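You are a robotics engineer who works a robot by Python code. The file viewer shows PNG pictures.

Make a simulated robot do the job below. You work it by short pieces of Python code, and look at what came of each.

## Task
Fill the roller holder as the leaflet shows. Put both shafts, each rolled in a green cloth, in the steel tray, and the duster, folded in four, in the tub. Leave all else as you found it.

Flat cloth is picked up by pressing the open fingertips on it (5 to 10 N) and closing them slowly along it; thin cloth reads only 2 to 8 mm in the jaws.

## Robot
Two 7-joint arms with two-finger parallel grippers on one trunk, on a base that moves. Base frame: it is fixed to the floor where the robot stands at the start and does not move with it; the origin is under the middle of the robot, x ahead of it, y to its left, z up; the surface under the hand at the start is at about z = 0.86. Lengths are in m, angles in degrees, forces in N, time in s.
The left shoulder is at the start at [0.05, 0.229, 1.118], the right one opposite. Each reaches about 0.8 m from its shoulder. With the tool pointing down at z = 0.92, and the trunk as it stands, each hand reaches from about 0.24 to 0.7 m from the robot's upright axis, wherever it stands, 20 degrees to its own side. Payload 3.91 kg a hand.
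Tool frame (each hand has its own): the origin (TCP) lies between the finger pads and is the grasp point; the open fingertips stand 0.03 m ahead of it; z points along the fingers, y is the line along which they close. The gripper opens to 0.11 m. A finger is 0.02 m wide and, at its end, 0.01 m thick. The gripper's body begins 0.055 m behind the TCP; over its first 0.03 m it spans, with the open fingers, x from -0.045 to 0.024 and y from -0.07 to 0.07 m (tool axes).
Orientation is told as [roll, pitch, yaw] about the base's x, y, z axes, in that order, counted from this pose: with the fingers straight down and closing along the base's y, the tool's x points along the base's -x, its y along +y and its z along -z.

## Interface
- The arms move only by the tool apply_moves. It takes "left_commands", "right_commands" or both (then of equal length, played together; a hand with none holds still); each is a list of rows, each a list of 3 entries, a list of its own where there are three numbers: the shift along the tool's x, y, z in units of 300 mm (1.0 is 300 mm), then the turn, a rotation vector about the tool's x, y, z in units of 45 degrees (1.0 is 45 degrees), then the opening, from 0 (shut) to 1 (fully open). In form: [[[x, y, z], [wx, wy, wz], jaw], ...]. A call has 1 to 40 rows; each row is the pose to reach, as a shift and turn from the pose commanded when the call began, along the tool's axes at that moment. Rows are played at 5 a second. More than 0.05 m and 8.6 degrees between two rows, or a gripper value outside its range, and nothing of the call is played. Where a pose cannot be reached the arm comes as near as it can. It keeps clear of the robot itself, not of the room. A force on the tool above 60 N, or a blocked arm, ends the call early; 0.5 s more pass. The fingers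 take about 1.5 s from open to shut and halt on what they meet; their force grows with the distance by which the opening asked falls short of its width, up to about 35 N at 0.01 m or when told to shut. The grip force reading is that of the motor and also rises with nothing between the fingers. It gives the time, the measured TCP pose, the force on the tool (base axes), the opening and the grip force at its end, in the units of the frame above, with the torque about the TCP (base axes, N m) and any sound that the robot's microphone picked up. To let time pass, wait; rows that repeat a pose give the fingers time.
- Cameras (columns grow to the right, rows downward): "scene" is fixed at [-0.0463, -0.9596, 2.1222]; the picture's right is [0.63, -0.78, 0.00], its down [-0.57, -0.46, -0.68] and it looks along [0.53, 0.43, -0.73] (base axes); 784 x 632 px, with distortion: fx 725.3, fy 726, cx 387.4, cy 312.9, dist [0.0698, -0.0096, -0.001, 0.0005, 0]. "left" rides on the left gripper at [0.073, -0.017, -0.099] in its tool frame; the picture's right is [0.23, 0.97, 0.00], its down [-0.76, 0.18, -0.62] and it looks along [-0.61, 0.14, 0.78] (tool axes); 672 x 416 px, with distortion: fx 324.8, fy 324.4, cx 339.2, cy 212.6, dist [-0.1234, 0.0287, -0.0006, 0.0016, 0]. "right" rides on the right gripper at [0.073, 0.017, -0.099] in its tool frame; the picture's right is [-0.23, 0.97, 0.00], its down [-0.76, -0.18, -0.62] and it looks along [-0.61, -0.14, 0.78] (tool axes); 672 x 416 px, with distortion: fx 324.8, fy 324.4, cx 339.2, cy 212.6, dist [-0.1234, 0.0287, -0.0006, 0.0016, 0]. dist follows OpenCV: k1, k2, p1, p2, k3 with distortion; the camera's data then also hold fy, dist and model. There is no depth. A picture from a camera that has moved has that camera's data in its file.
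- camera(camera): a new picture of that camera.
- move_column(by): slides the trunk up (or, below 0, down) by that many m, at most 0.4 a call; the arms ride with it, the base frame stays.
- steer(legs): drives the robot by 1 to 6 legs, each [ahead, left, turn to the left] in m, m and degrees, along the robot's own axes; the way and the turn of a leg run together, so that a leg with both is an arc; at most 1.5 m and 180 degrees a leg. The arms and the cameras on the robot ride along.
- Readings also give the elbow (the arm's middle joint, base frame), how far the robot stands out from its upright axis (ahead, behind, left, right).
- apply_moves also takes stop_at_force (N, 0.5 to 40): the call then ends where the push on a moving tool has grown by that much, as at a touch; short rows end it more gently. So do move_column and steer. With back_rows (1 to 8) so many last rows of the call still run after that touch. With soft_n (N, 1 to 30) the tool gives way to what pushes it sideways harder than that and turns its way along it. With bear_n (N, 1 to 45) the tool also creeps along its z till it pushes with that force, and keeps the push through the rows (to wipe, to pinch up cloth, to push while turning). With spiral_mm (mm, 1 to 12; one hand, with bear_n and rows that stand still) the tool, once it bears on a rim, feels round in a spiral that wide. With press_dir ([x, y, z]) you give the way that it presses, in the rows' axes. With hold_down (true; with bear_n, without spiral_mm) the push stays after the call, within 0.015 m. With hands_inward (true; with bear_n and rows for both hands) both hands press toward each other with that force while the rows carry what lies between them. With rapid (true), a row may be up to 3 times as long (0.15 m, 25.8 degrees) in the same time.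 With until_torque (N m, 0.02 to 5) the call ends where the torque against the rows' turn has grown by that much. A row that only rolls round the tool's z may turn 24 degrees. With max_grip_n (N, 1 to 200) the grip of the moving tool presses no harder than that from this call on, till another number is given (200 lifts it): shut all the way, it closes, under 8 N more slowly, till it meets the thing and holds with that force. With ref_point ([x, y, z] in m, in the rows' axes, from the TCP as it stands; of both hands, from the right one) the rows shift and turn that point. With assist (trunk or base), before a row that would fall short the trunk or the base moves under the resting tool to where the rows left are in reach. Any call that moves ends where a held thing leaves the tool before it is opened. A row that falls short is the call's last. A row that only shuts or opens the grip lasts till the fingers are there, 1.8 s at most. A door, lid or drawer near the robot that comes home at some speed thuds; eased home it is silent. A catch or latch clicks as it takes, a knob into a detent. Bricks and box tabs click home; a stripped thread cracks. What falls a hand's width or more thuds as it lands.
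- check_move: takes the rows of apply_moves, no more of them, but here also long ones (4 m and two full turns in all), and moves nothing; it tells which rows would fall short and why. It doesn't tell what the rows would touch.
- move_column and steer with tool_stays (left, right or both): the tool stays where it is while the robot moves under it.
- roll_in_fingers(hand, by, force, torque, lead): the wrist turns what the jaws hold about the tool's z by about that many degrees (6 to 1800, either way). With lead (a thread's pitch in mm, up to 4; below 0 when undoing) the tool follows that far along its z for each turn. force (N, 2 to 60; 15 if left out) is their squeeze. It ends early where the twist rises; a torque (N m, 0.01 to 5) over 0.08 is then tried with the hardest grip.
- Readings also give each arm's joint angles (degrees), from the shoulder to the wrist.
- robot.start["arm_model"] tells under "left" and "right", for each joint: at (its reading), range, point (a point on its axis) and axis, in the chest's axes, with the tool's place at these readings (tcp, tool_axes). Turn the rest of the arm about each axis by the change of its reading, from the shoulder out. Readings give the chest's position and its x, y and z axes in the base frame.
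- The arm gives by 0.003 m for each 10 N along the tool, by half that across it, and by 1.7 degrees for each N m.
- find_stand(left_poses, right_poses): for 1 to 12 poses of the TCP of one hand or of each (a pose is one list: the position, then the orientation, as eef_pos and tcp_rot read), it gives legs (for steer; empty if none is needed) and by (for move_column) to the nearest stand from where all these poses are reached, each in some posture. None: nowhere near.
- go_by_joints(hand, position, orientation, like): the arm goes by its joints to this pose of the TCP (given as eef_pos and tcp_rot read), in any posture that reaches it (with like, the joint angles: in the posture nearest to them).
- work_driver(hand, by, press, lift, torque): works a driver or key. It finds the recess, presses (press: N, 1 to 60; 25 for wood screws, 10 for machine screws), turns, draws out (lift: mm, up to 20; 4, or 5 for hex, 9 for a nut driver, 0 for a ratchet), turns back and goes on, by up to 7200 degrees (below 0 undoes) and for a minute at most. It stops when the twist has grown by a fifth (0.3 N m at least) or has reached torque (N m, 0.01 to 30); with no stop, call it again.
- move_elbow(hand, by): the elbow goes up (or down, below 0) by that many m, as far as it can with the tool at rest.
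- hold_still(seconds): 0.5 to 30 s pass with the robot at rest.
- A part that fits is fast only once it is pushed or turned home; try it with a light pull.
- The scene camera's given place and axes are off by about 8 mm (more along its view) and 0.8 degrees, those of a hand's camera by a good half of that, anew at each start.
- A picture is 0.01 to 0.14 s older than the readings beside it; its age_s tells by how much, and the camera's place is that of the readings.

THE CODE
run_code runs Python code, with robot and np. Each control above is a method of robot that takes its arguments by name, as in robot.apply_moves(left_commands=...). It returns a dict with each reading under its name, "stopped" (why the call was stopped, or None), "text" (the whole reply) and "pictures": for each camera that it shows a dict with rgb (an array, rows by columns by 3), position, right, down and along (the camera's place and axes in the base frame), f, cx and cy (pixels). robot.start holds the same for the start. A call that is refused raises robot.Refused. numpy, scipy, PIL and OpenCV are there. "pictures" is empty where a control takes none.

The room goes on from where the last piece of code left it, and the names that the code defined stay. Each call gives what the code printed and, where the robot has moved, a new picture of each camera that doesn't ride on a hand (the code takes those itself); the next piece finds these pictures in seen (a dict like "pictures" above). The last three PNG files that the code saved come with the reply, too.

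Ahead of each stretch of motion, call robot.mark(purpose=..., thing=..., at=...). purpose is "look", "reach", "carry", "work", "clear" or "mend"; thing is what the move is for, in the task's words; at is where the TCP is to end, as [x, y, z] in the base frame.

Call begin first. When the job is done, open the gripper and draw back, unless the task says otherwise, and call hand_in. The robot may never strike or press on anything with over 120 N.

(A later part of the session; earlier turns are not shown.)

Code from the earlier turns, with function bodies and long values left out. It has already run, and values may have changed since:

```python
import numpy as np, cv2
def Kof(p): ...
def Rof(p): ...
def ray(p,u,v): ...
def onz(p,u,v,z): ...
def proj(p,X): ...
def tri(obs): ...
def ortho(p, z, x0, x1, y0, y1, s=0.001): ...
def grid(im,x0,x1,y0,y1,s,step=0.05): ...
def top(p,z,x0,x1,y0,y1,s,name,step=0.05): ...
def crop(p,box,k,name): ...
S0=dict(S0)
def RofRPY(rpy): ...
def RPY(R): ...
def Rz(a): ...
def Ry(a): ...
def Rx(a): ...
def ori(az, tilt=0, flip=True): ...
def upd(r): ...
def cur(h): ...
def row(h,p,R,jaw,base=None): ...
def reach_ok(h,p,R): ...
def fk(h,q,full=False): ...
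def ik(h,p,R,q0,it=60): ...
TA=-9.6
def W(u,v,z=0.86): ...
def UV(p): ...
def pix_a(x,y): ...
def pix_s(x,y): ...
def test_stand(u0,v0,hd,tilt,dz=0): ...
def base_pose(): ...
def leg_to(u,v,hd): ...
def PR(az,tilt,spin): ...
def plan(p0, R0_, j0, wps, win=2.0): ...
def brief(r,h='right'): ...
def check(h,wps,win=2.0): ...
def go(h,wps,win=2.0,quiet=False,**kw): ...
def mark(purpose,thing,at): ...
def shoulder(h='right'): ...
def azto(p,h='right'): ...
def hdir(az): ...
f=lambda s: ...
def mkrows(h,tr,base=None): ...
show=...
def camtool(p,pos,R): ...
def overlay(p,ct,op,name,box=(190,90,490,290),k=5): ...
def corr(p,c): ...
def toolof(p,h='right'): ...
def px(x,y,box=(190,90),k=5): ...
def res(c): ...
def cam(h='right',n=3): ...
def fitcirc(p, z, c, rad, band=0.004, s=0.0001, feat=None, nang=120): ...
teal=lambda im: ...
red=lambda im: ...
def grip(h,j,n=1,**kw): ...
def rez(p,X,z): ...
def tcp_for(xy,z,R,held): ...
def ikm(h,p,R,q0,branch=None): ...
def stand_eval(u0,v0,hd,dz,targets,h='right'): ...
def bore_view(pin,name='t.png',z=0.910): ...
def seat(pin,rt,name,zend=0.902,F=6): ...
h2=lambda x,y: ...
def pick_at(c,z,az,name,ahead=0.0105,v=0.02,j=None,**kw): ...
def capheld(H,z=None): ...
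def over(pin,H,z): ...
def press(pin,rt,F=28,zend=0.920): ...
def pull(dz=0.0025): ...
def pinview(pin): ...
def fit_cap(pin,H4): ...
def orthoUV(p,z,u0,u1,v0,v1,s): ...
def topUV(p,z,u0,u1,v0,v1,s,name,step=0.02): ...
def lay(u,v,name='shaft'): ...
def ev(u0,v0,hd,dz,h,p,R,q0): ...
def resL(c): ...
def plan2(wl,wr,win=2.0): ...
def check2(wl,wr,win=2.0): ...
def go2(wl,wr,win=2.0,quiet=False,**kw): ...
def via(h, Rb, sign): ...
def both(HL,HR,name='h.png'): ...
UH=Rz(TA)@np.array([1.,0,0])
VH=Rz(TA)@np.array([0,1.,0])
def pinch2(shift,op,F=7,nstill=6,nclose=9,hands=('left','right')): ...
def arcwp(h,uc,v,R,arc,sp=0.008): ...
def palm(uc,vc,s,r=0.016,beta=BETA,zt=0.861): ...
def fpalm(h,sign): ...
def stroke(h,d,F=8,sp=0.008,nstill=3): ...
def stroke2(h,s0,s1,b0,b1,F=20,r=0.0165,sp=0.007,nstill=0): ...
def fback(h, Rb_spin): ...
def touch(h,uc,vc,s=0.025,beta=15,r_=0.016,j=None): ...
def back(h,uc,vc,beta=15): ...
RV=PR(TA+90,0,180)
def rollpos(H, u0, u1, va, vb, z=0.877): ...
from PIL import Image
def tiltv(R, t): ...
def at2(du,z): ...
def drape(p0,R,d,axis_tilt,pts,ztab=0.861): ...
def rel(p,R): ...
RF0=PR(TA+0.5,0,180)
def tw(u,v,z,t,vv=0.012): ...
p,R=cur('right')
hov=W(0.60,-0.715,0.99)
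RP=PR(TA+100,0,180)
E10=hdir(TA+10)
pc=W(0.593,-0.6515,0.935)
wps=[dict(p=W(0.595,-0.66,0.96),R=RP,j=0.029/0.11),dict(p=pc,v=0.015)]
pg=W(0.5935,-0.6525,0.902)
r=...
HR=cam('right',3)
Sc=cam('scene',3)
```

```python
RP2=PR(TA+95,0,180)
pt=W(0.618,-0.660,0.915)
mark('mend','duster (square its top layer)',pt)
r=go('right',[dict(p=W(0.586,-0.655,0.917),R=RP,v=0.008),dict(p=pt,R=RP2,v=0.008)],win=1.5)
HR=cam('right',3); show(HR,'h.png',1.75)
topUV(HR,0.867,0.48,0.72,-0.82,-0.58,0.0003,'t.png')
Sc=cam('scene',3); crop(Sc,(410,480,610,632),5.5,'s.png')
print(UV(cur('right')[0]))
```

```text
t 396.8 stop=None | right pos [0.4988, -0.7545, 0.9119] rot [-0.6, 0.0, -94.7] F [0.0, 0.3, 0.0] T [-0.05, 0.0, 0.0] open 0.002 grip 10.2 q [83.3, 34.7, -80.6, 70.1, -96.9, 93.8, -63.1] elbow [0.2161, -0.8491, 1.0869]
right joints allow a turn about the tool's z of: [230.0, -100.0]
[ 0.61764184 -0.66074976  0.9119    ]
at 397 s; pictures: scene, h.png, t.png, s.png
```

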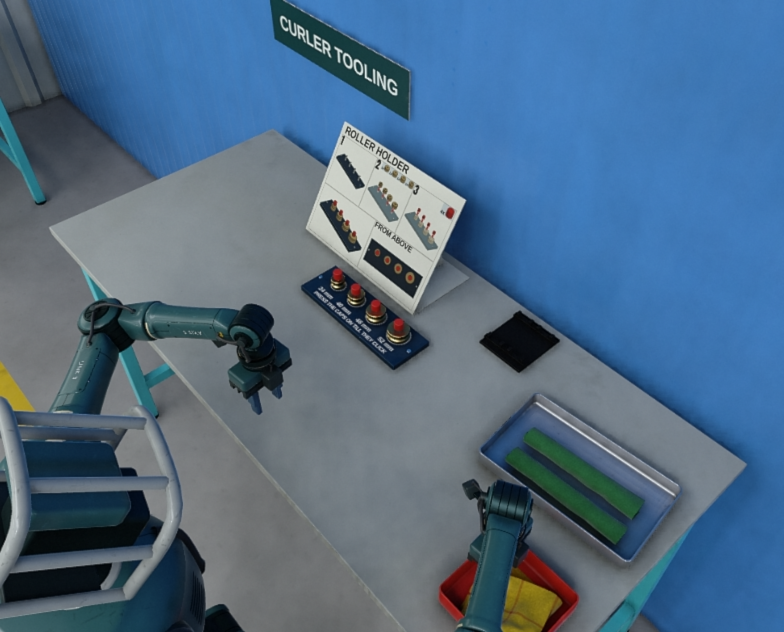

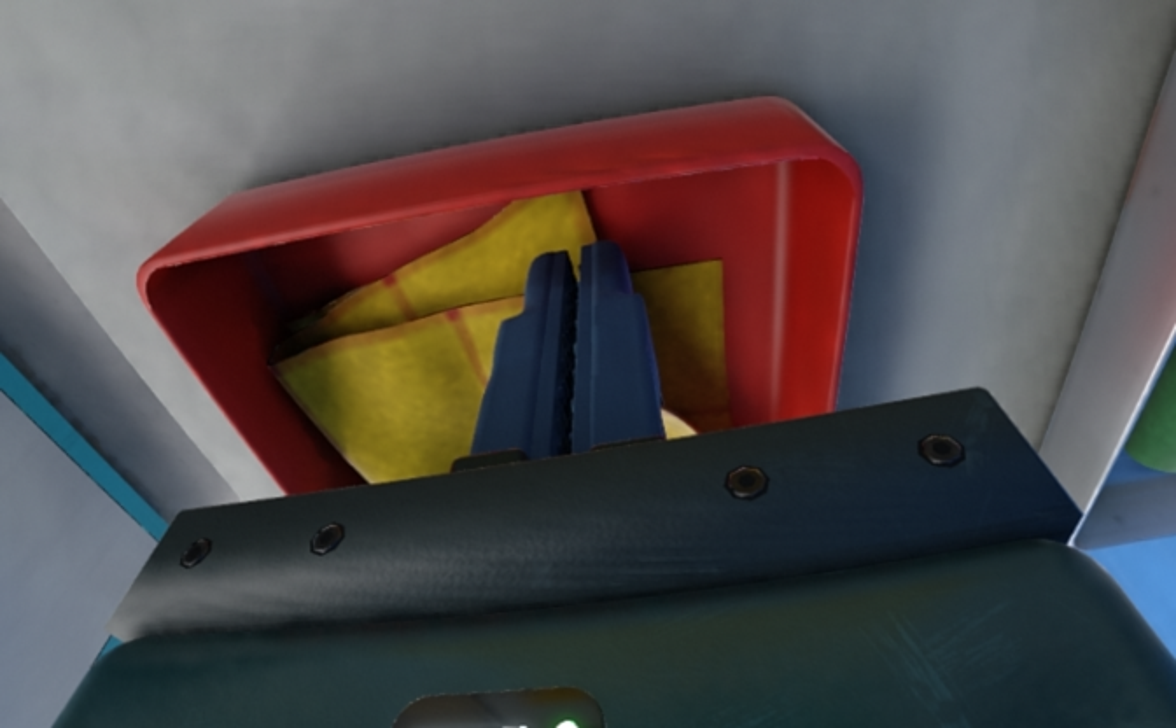

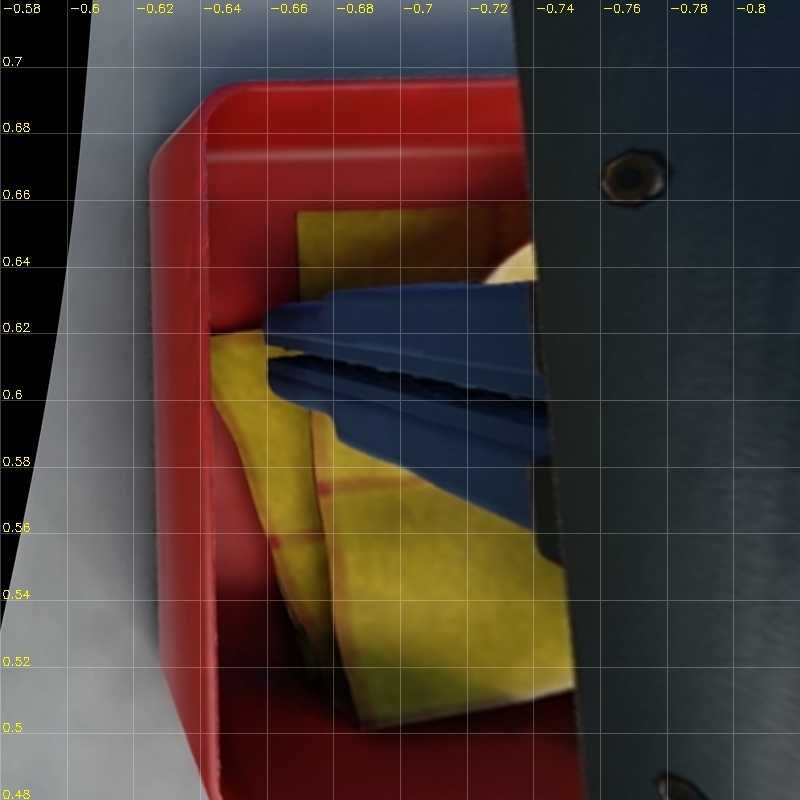

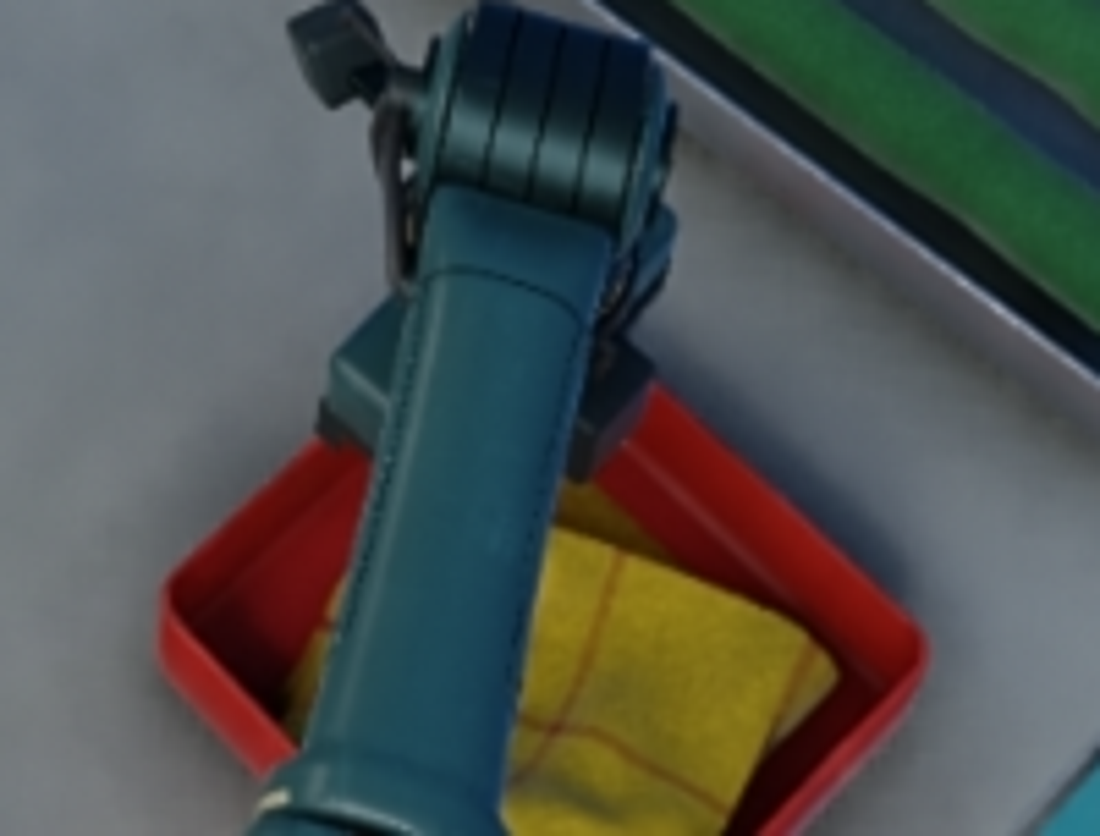

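```python
p,R=cur('right')
RP3=PR(TA+100,0,180)
wps=[dict(p=p+0.010*UH-0.004*VH,R=R,n=2),dict(p=p+0.016*UH-0.004*VH,j=0.018/0.11,n=4),dict(p=p+0.016*UH-0.003*VH+[0,0,0.022],v=0.01),dict(p=W(0.607,-0.650,0.94),R=RP3,j=0.014/0.11,v=0.012)]
r=go('right',wps,win=1.2)
HR=cam('right',3); show(HR,'h.png',1.75)
topUV(HR,0.867,0.48,0.72,-0.82,-0.58,0.0003,'t.png')
Sc=cam('scene',3); crop(Sc,(410,480,610,632),5.5,'s.png')
print(UV(cur('right')[0]))
```

```text
t 399.6 stop=None | right pos [0.4898, -0.7427, 0.9397] rot [0.0, 0.1, -89.8] F [0.2, 0.2, 0.0] T [-0.02, 0.02, 0.0] open 0.0149 grip 0.1 q [85.4, 35.9, -79.6, 74.7, -95.5, 96.4, -64.7] elbow [0.212, -0.8541, 1.0981]
right joints allow a turn about the tool's z of: [240.0, -100.0]
[ 0.60680001 -0.65061592  0.9397    ]
at 400 s; pictures: scene, h.png, t.png, s.png
```

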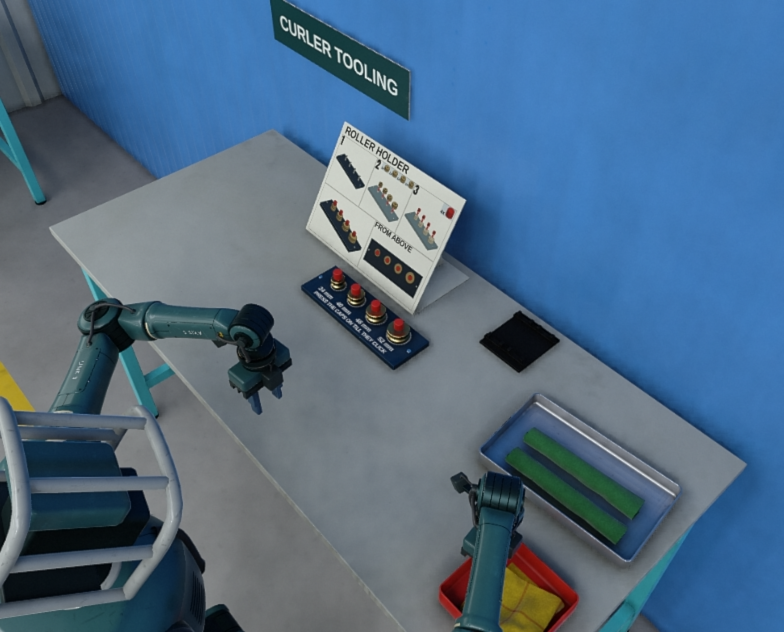

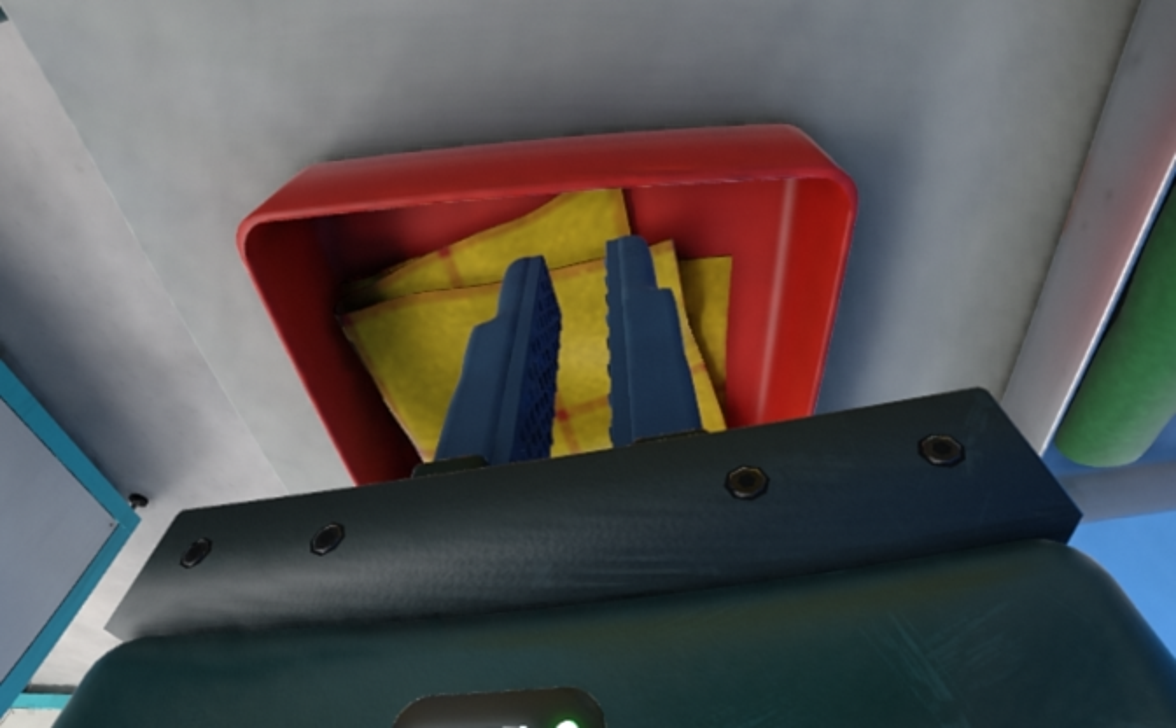

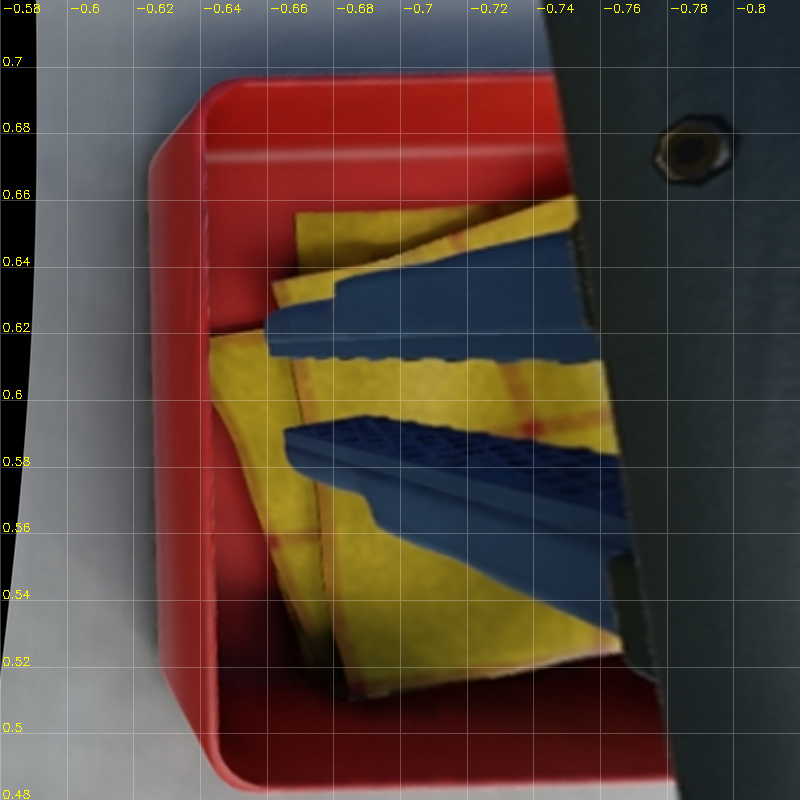

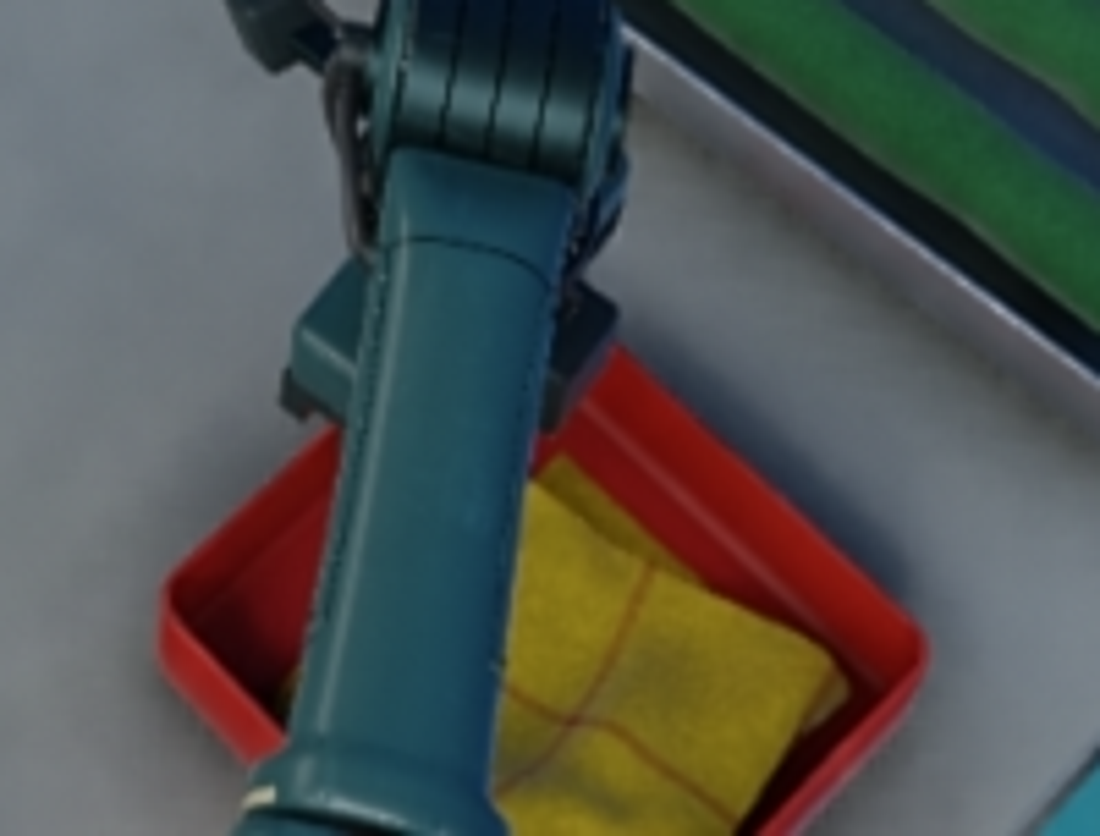

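```python
pg=W(0.606,-0.6475,0.902)
mark('mend','duster (square its third layer)',W(0.638,-0.654,0.897))
r=go('right',[dict(p=pg,R=RP3,j=0.0,v=0.01)],win=1.2,stop_at_force=4)
print(UV(cur('right')[0]))
if not r['stopped']:
    p,R=cur('right'); d=0.032*UH-0.0065*VH
    rows=[row('right',p,R,0)]*4+[row('right',p+d*s,Rz(-12*s)@R,0) for s in np.arange(1,11)/10]
    r=upd(robot.apply_moves(right_commands=rows,bear_n=2.5)); brief(r)
HR=cam('right',3); show(HR,'h.png',1.75)
topUV(HR,0.867,0.48,0.72,-0.82,-0.58,0.0003,'t.png')
Sc=cam('scene',3); crop(Sc,(410,480,610,632),5.5,'s.png')
print(UV(cur('right')[0]))
```

```text
t 401.6 stop=None | right pos [0.4893, -0.7398, 0.902] rot [-0.1, 0.2, -89.3] F [0.0, 0.1, -0.1] T [-0.02, 0.0, 0.02] open 0.0 grip 27.6 q [81.9, 35.8, -80.8, 74.9, -97.3, 92.6, -64.8] elbow [0.211, -0.853, 1.0811]
right joints allow a turn about the tool's z of: [240.0, -100.0]
[ 0.60582338 -0.64783992  0.902     ]
t 404.9 stop=None | right pos [0.5199, -0.751, 0.8973] rot [0.1, 0.3, -101.3] F [-0.4, 0.4, 2.3] T [-0.04, 0.04, 0.0] open 0.0 grip 26.6 q [82.2, 30.7, -80.6, 63.2, -98.2, 91.5, -59.4] elbow [0.2302, -0.8321, 1.0809]
right joints allow a turn about the tool's z of: [230.0, -110.0]
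[ 0.63786267 -0.65377995  0.8973    ]
at 405 s; pictures: scene, h.png, t.png, s.png
```

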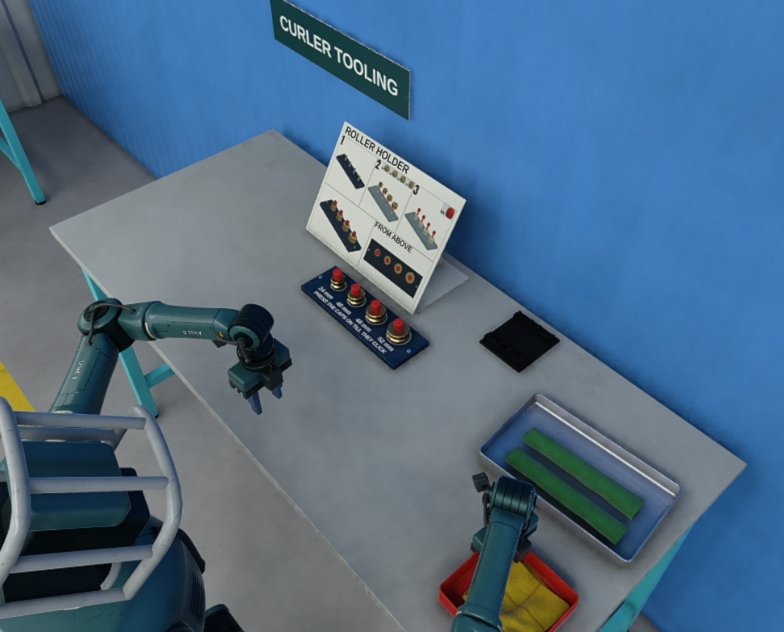

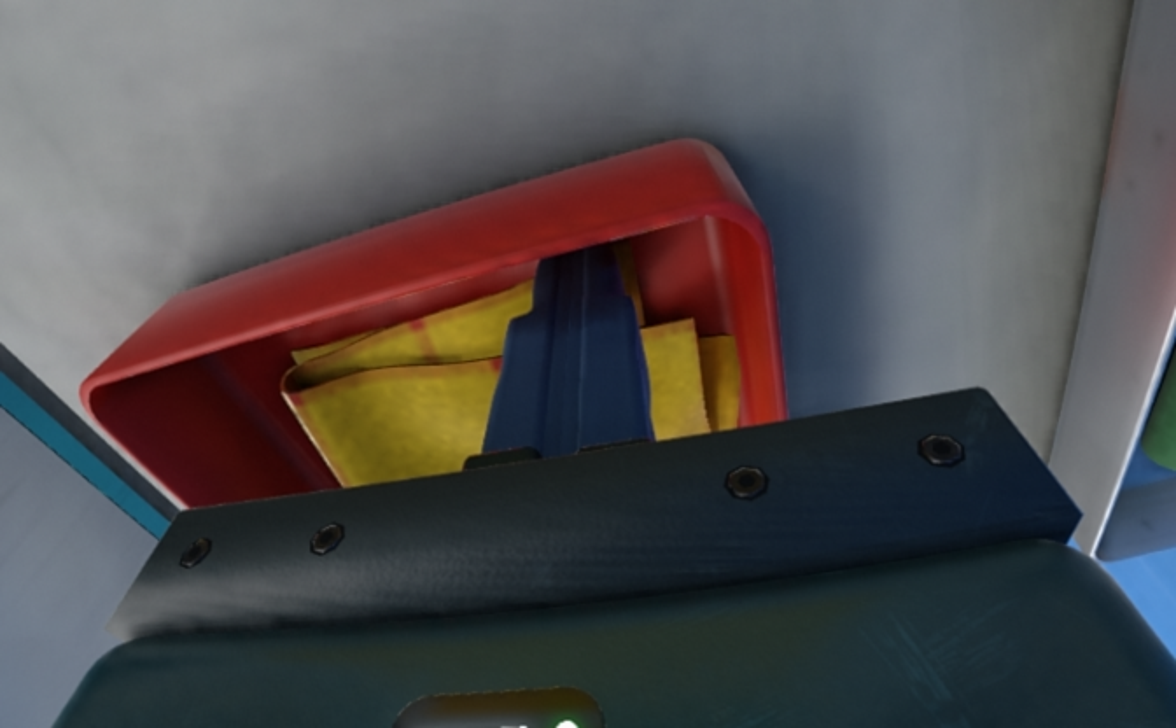

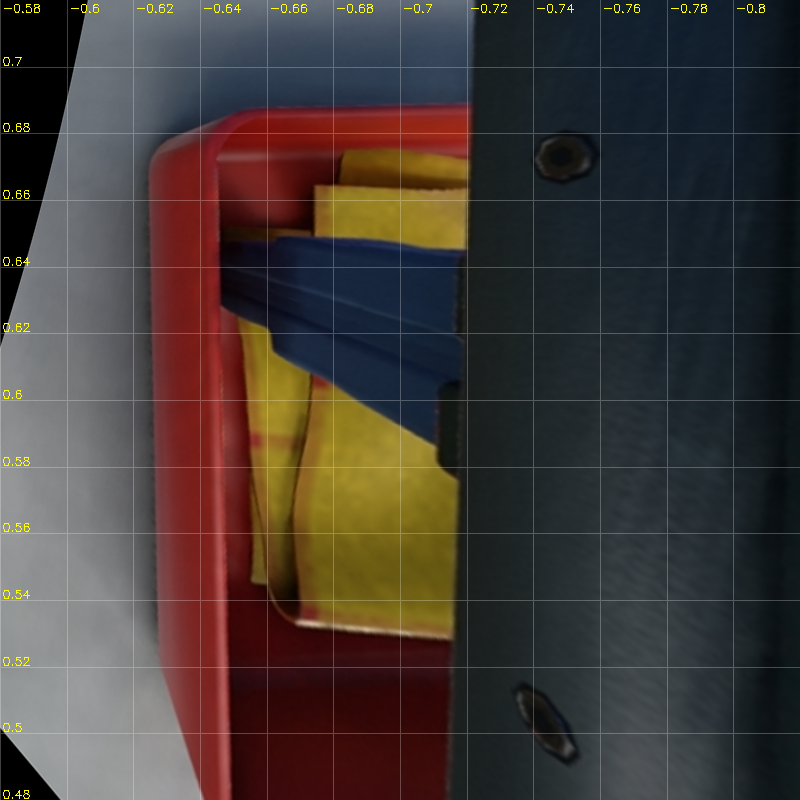

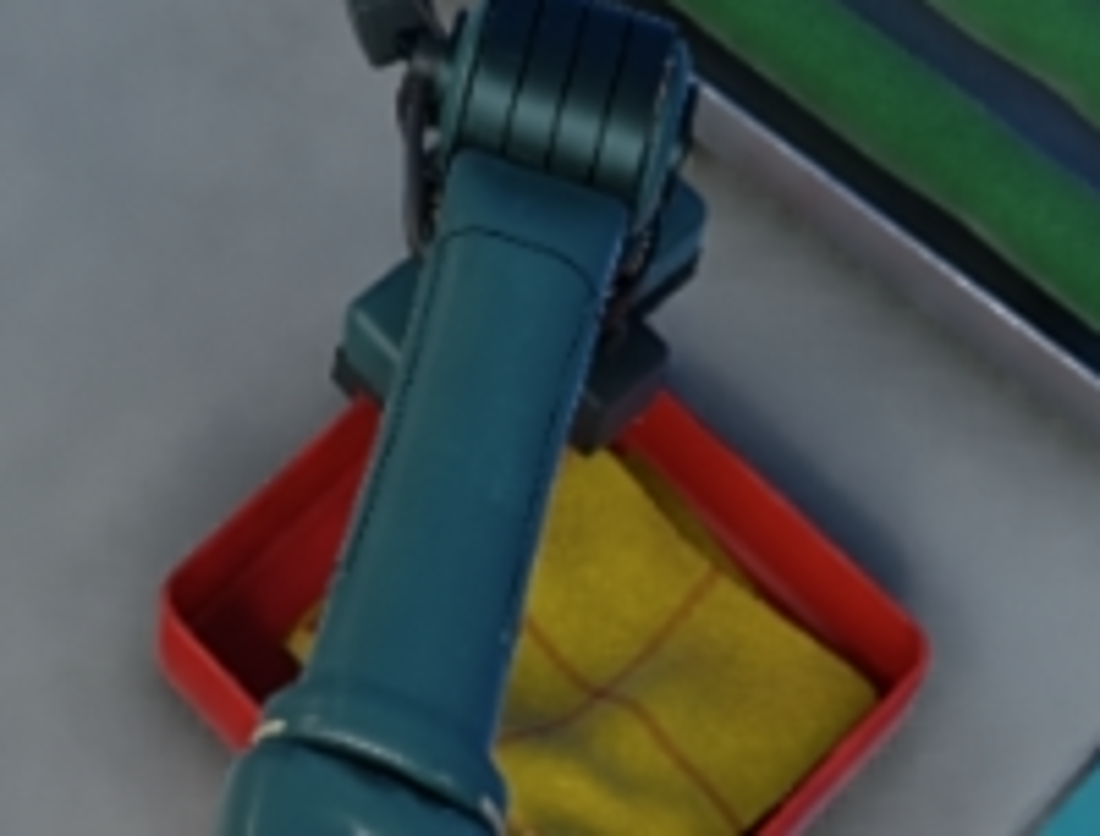

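```python
p,R=cur('right'); d=0.009*UH-0.015*VH
mark('mend','duster (square its third layer)',p+d)
rows=[row('right',p+d*s,Rz(-4*s)@R,0) for s in np.arange(1,7)/6]
r=upd(robot.apply_moves(right_commands=rows,bear_n=2.5)); brief(r)
p,R=cur('right')
hov=W(0.60,-0.615,1.0)
mark('clear','duster in the tub',hov)
r=go('right',[dict(p=p+[0,0,0.02]+0.002*VH,v=0.008),dict(p=p+[0,0,0.06]+0.004*VH,v=0.02),dict(p=hov,R=RV,j=0.08/0.11,v=0.02)],win=1.5)
HR=cam('right',3); show(HR,'h.png',1.75)
topUV(HR,0.869,0.48,0.72,-0.84,-0.60,0.0003,'t.png')
Sc=cam('scene',3); crop(Sc,(410,480,610,632),5.5,'s.png')
```

```text
t 406.5 stop=None | right pos [0.5261, -0.7672, 0.8969] rot [0.0, 0.3, -105.2] F [-0.4, 1.0, 2.3] T [-0.04, 0.02, -0.02] open 0.0 grip 27.0 q [82.5, 30.1, -80.5, 59.0, -98.2, 91.3, -59.2] elbow [0.232, -0.83, 1.0821]
right joints allow a turn about the tool's z of: [230.0, -110.0]
t 409.1 stop=None | right pos [0.489, -0.7069, 0.9995] rot [0.0, 0.0, -99.8] F [0.2, -0.1, -0.2] T [0.01, 0.03, 0.0] open 0.0805 grip 0.1 q [90.7, 32.0, -77.1, 75.5, -92.8, 103.0, -49.6] elbow [0.227, -0.8391, 1.1231]
right joints allow a turn about the tool's z of: [220.0, -120.0]
at 409 s; pictures: scene, h.png, t.png, s.png
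```

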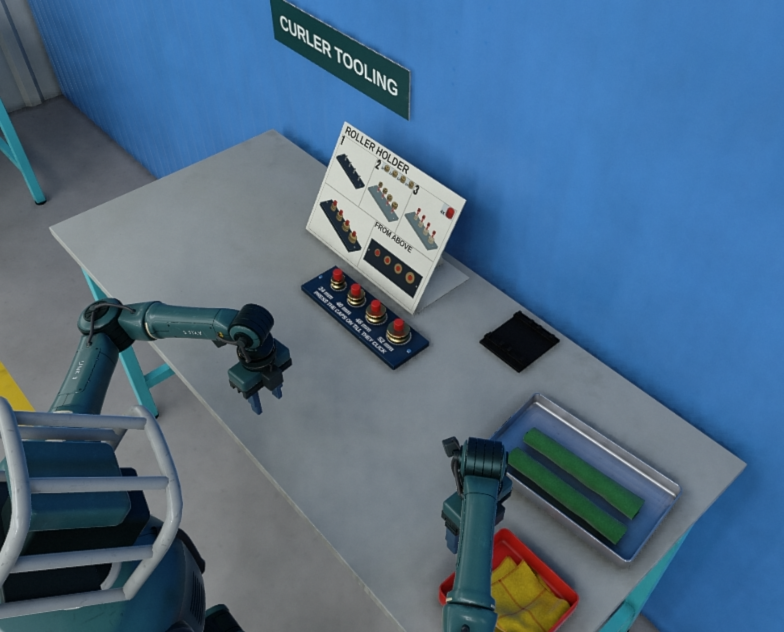

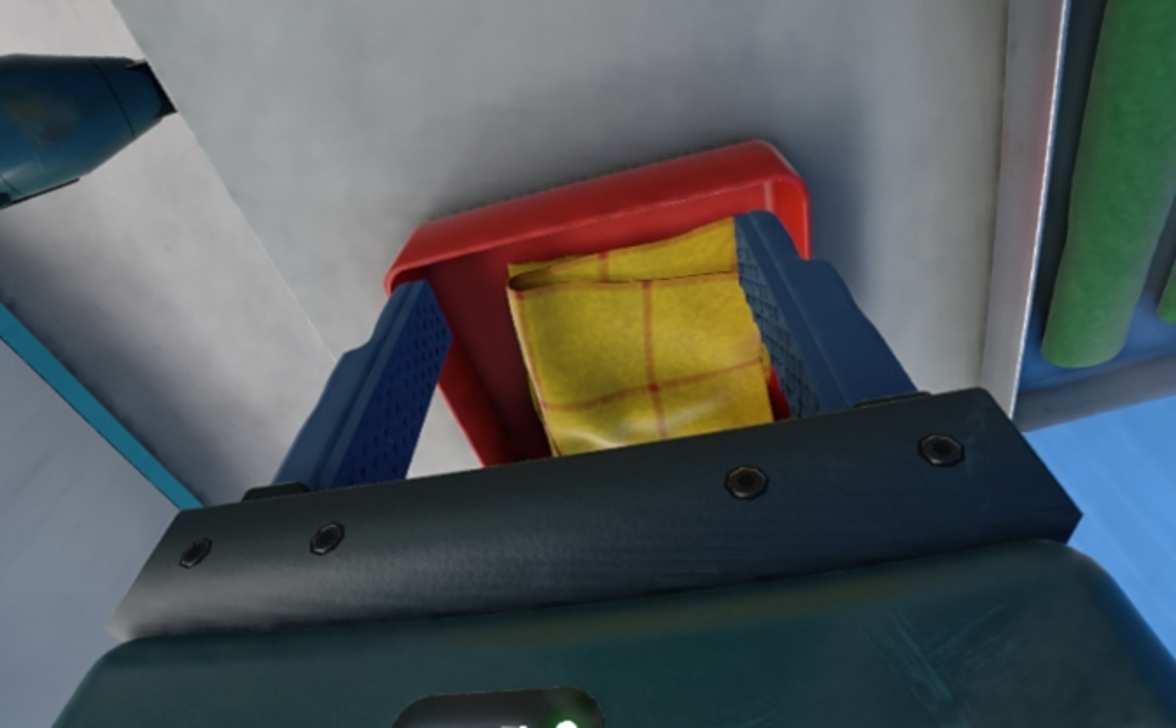

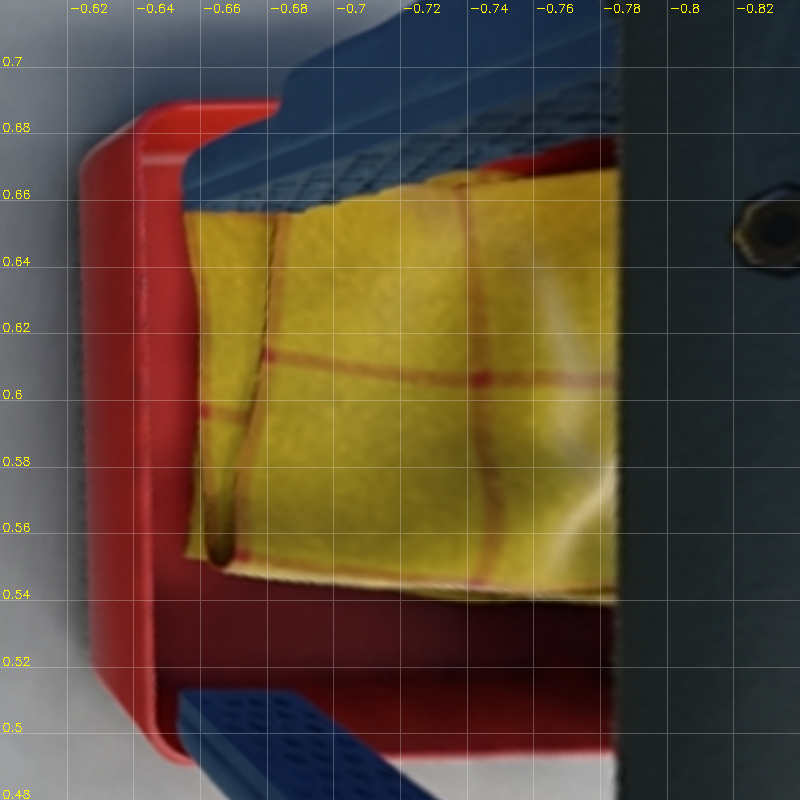

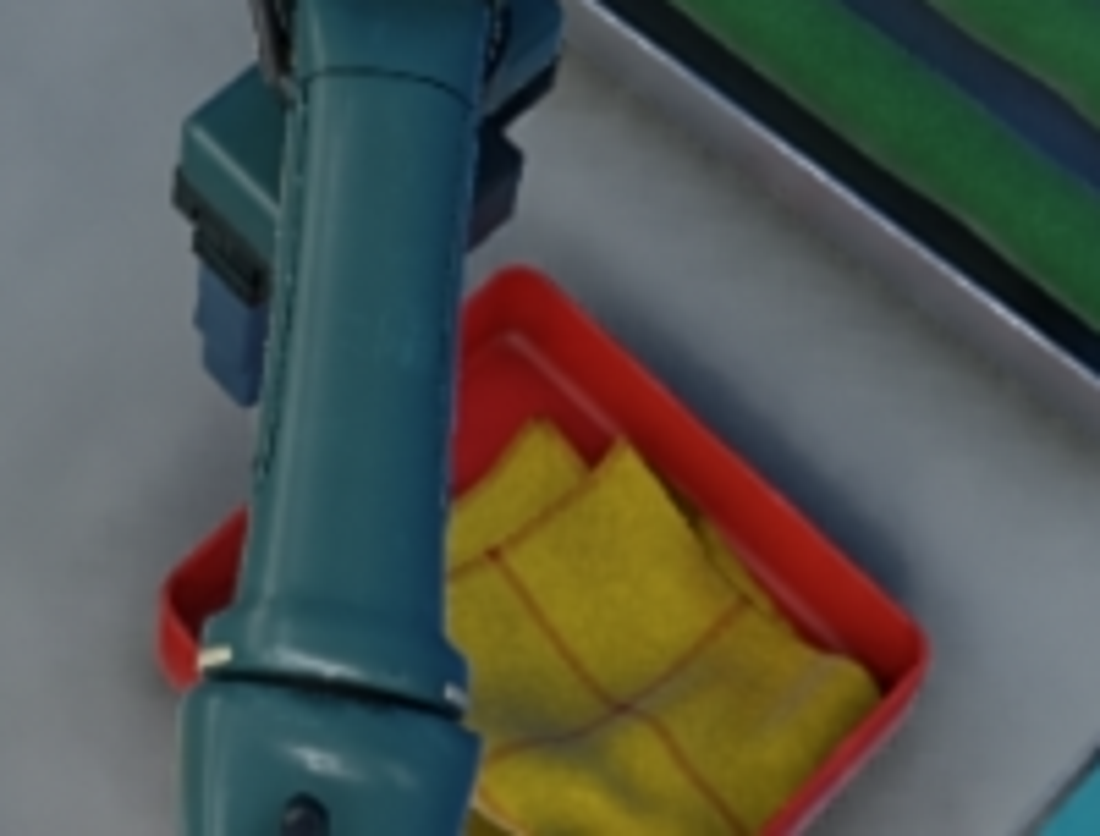

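```python
def sp(x,y): return (410+(x+.5)/5.5-.5,480+(y+.5)/5.5-.5)
def hp(x,y): return ((x+.5)/1.75-.5,(y+.5)/1.75-.5)
for s_,h_ in [((493,552),(648,284)),((622,708),(654,387)),((745,600),(757,359))]:
    X,e=tri([(Sc,*sp(*s_)),(HR,*hp(*h_))]); print(UV(X).round(3),e)
crop(HR,(270,100,470,280),6,'h.png')
topUV(Sc,0.872,0.48,0.72,-0.84,-0.60,0.0003,'t.png')
```

```text
[ 0.615 -0.685  0.862] [array([-0.4,  0.1]), array([0.8, 0.3])]
[ 0.607 -0.745  0.868] [array([-0.1,  0. ]), array([0.2, 0.1])]
[ 0.665 -0.747  0.858] [array([-0.3,  0.2]), array([0.7, 0.2])]
at 409 s; pictures: h.png, t.png
```

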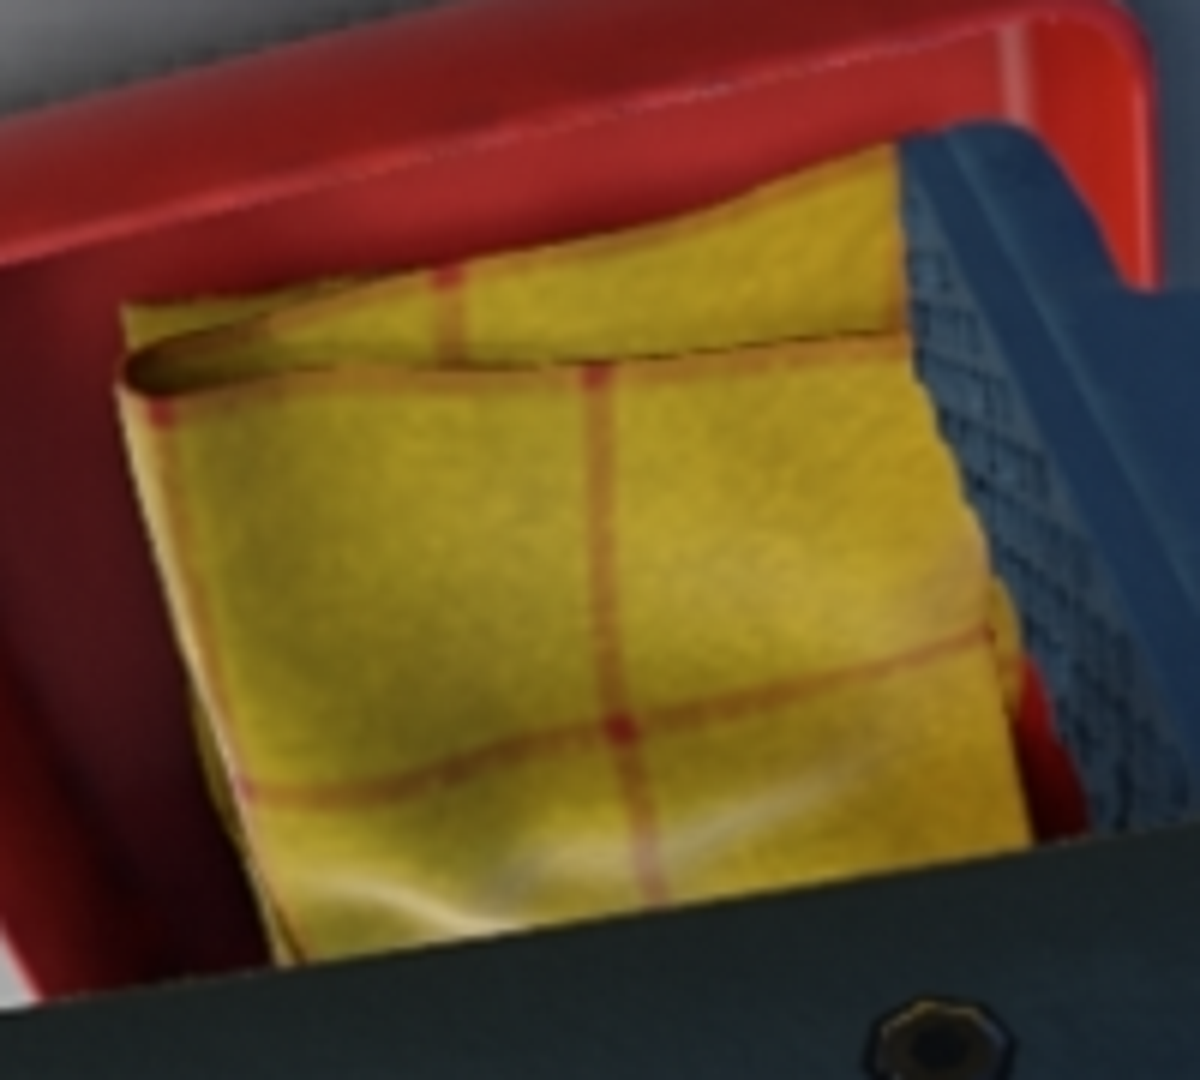

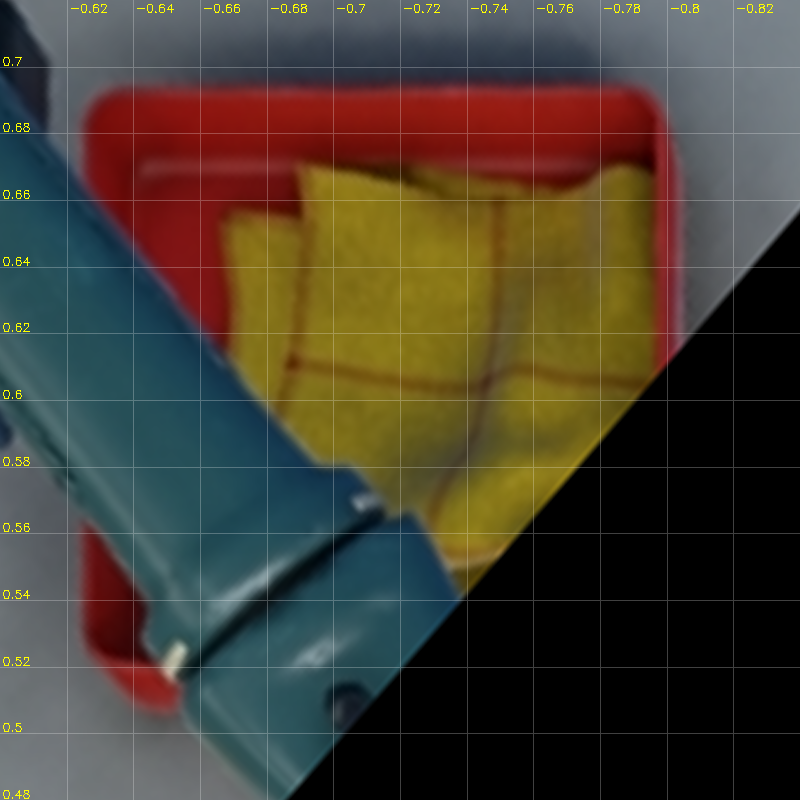

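```python
rest=W(0.44,-0.66,1.04)
mark('clear','finished work',rest)
wps=[dict(p=rest,R=Rz(-8)@RV,j=1.0,v=0.03)]
r=check('right',wps)
r=go('right',wps)
HR=cam('right',3); show(HR,'h.png',1.75)
Sc=cam('scene',4)
a=Image.fromarray(S0['rgb']).crop((200,100,760,632)).resize((840,798),Image.BICUBIC); b=Image.fromarray(Sc['rgb']).crop((200,100,760,632)).resize((840,798),Image.BICUBIC)
Image.fromarray(np.hstack([np.array(a),np.array(b)])).save('s.png')
crop(Sc,(290,110,480,380),5,'t.png')
```

```text
8 rows: every row is in reach
t 411.3 stop=None | right pos [0.3234, -0.7232, 1.0397] rot [0.3, -0.3, -107.7] F [0.4, 0.2, -0.2] T [-0.02, 0.04, 0.01] open 0.1082 grip 0.1 q [99.1, 57.9, -78.6, 115.4, -77.5, 105.1, -25.3] elbow [0.1121, -0.92, 1.1472]
right joints allow a turn about the tool's z of: [200.0, -140.0]
at 411 s; pictures: scene, h.png, s.png, t.png
```

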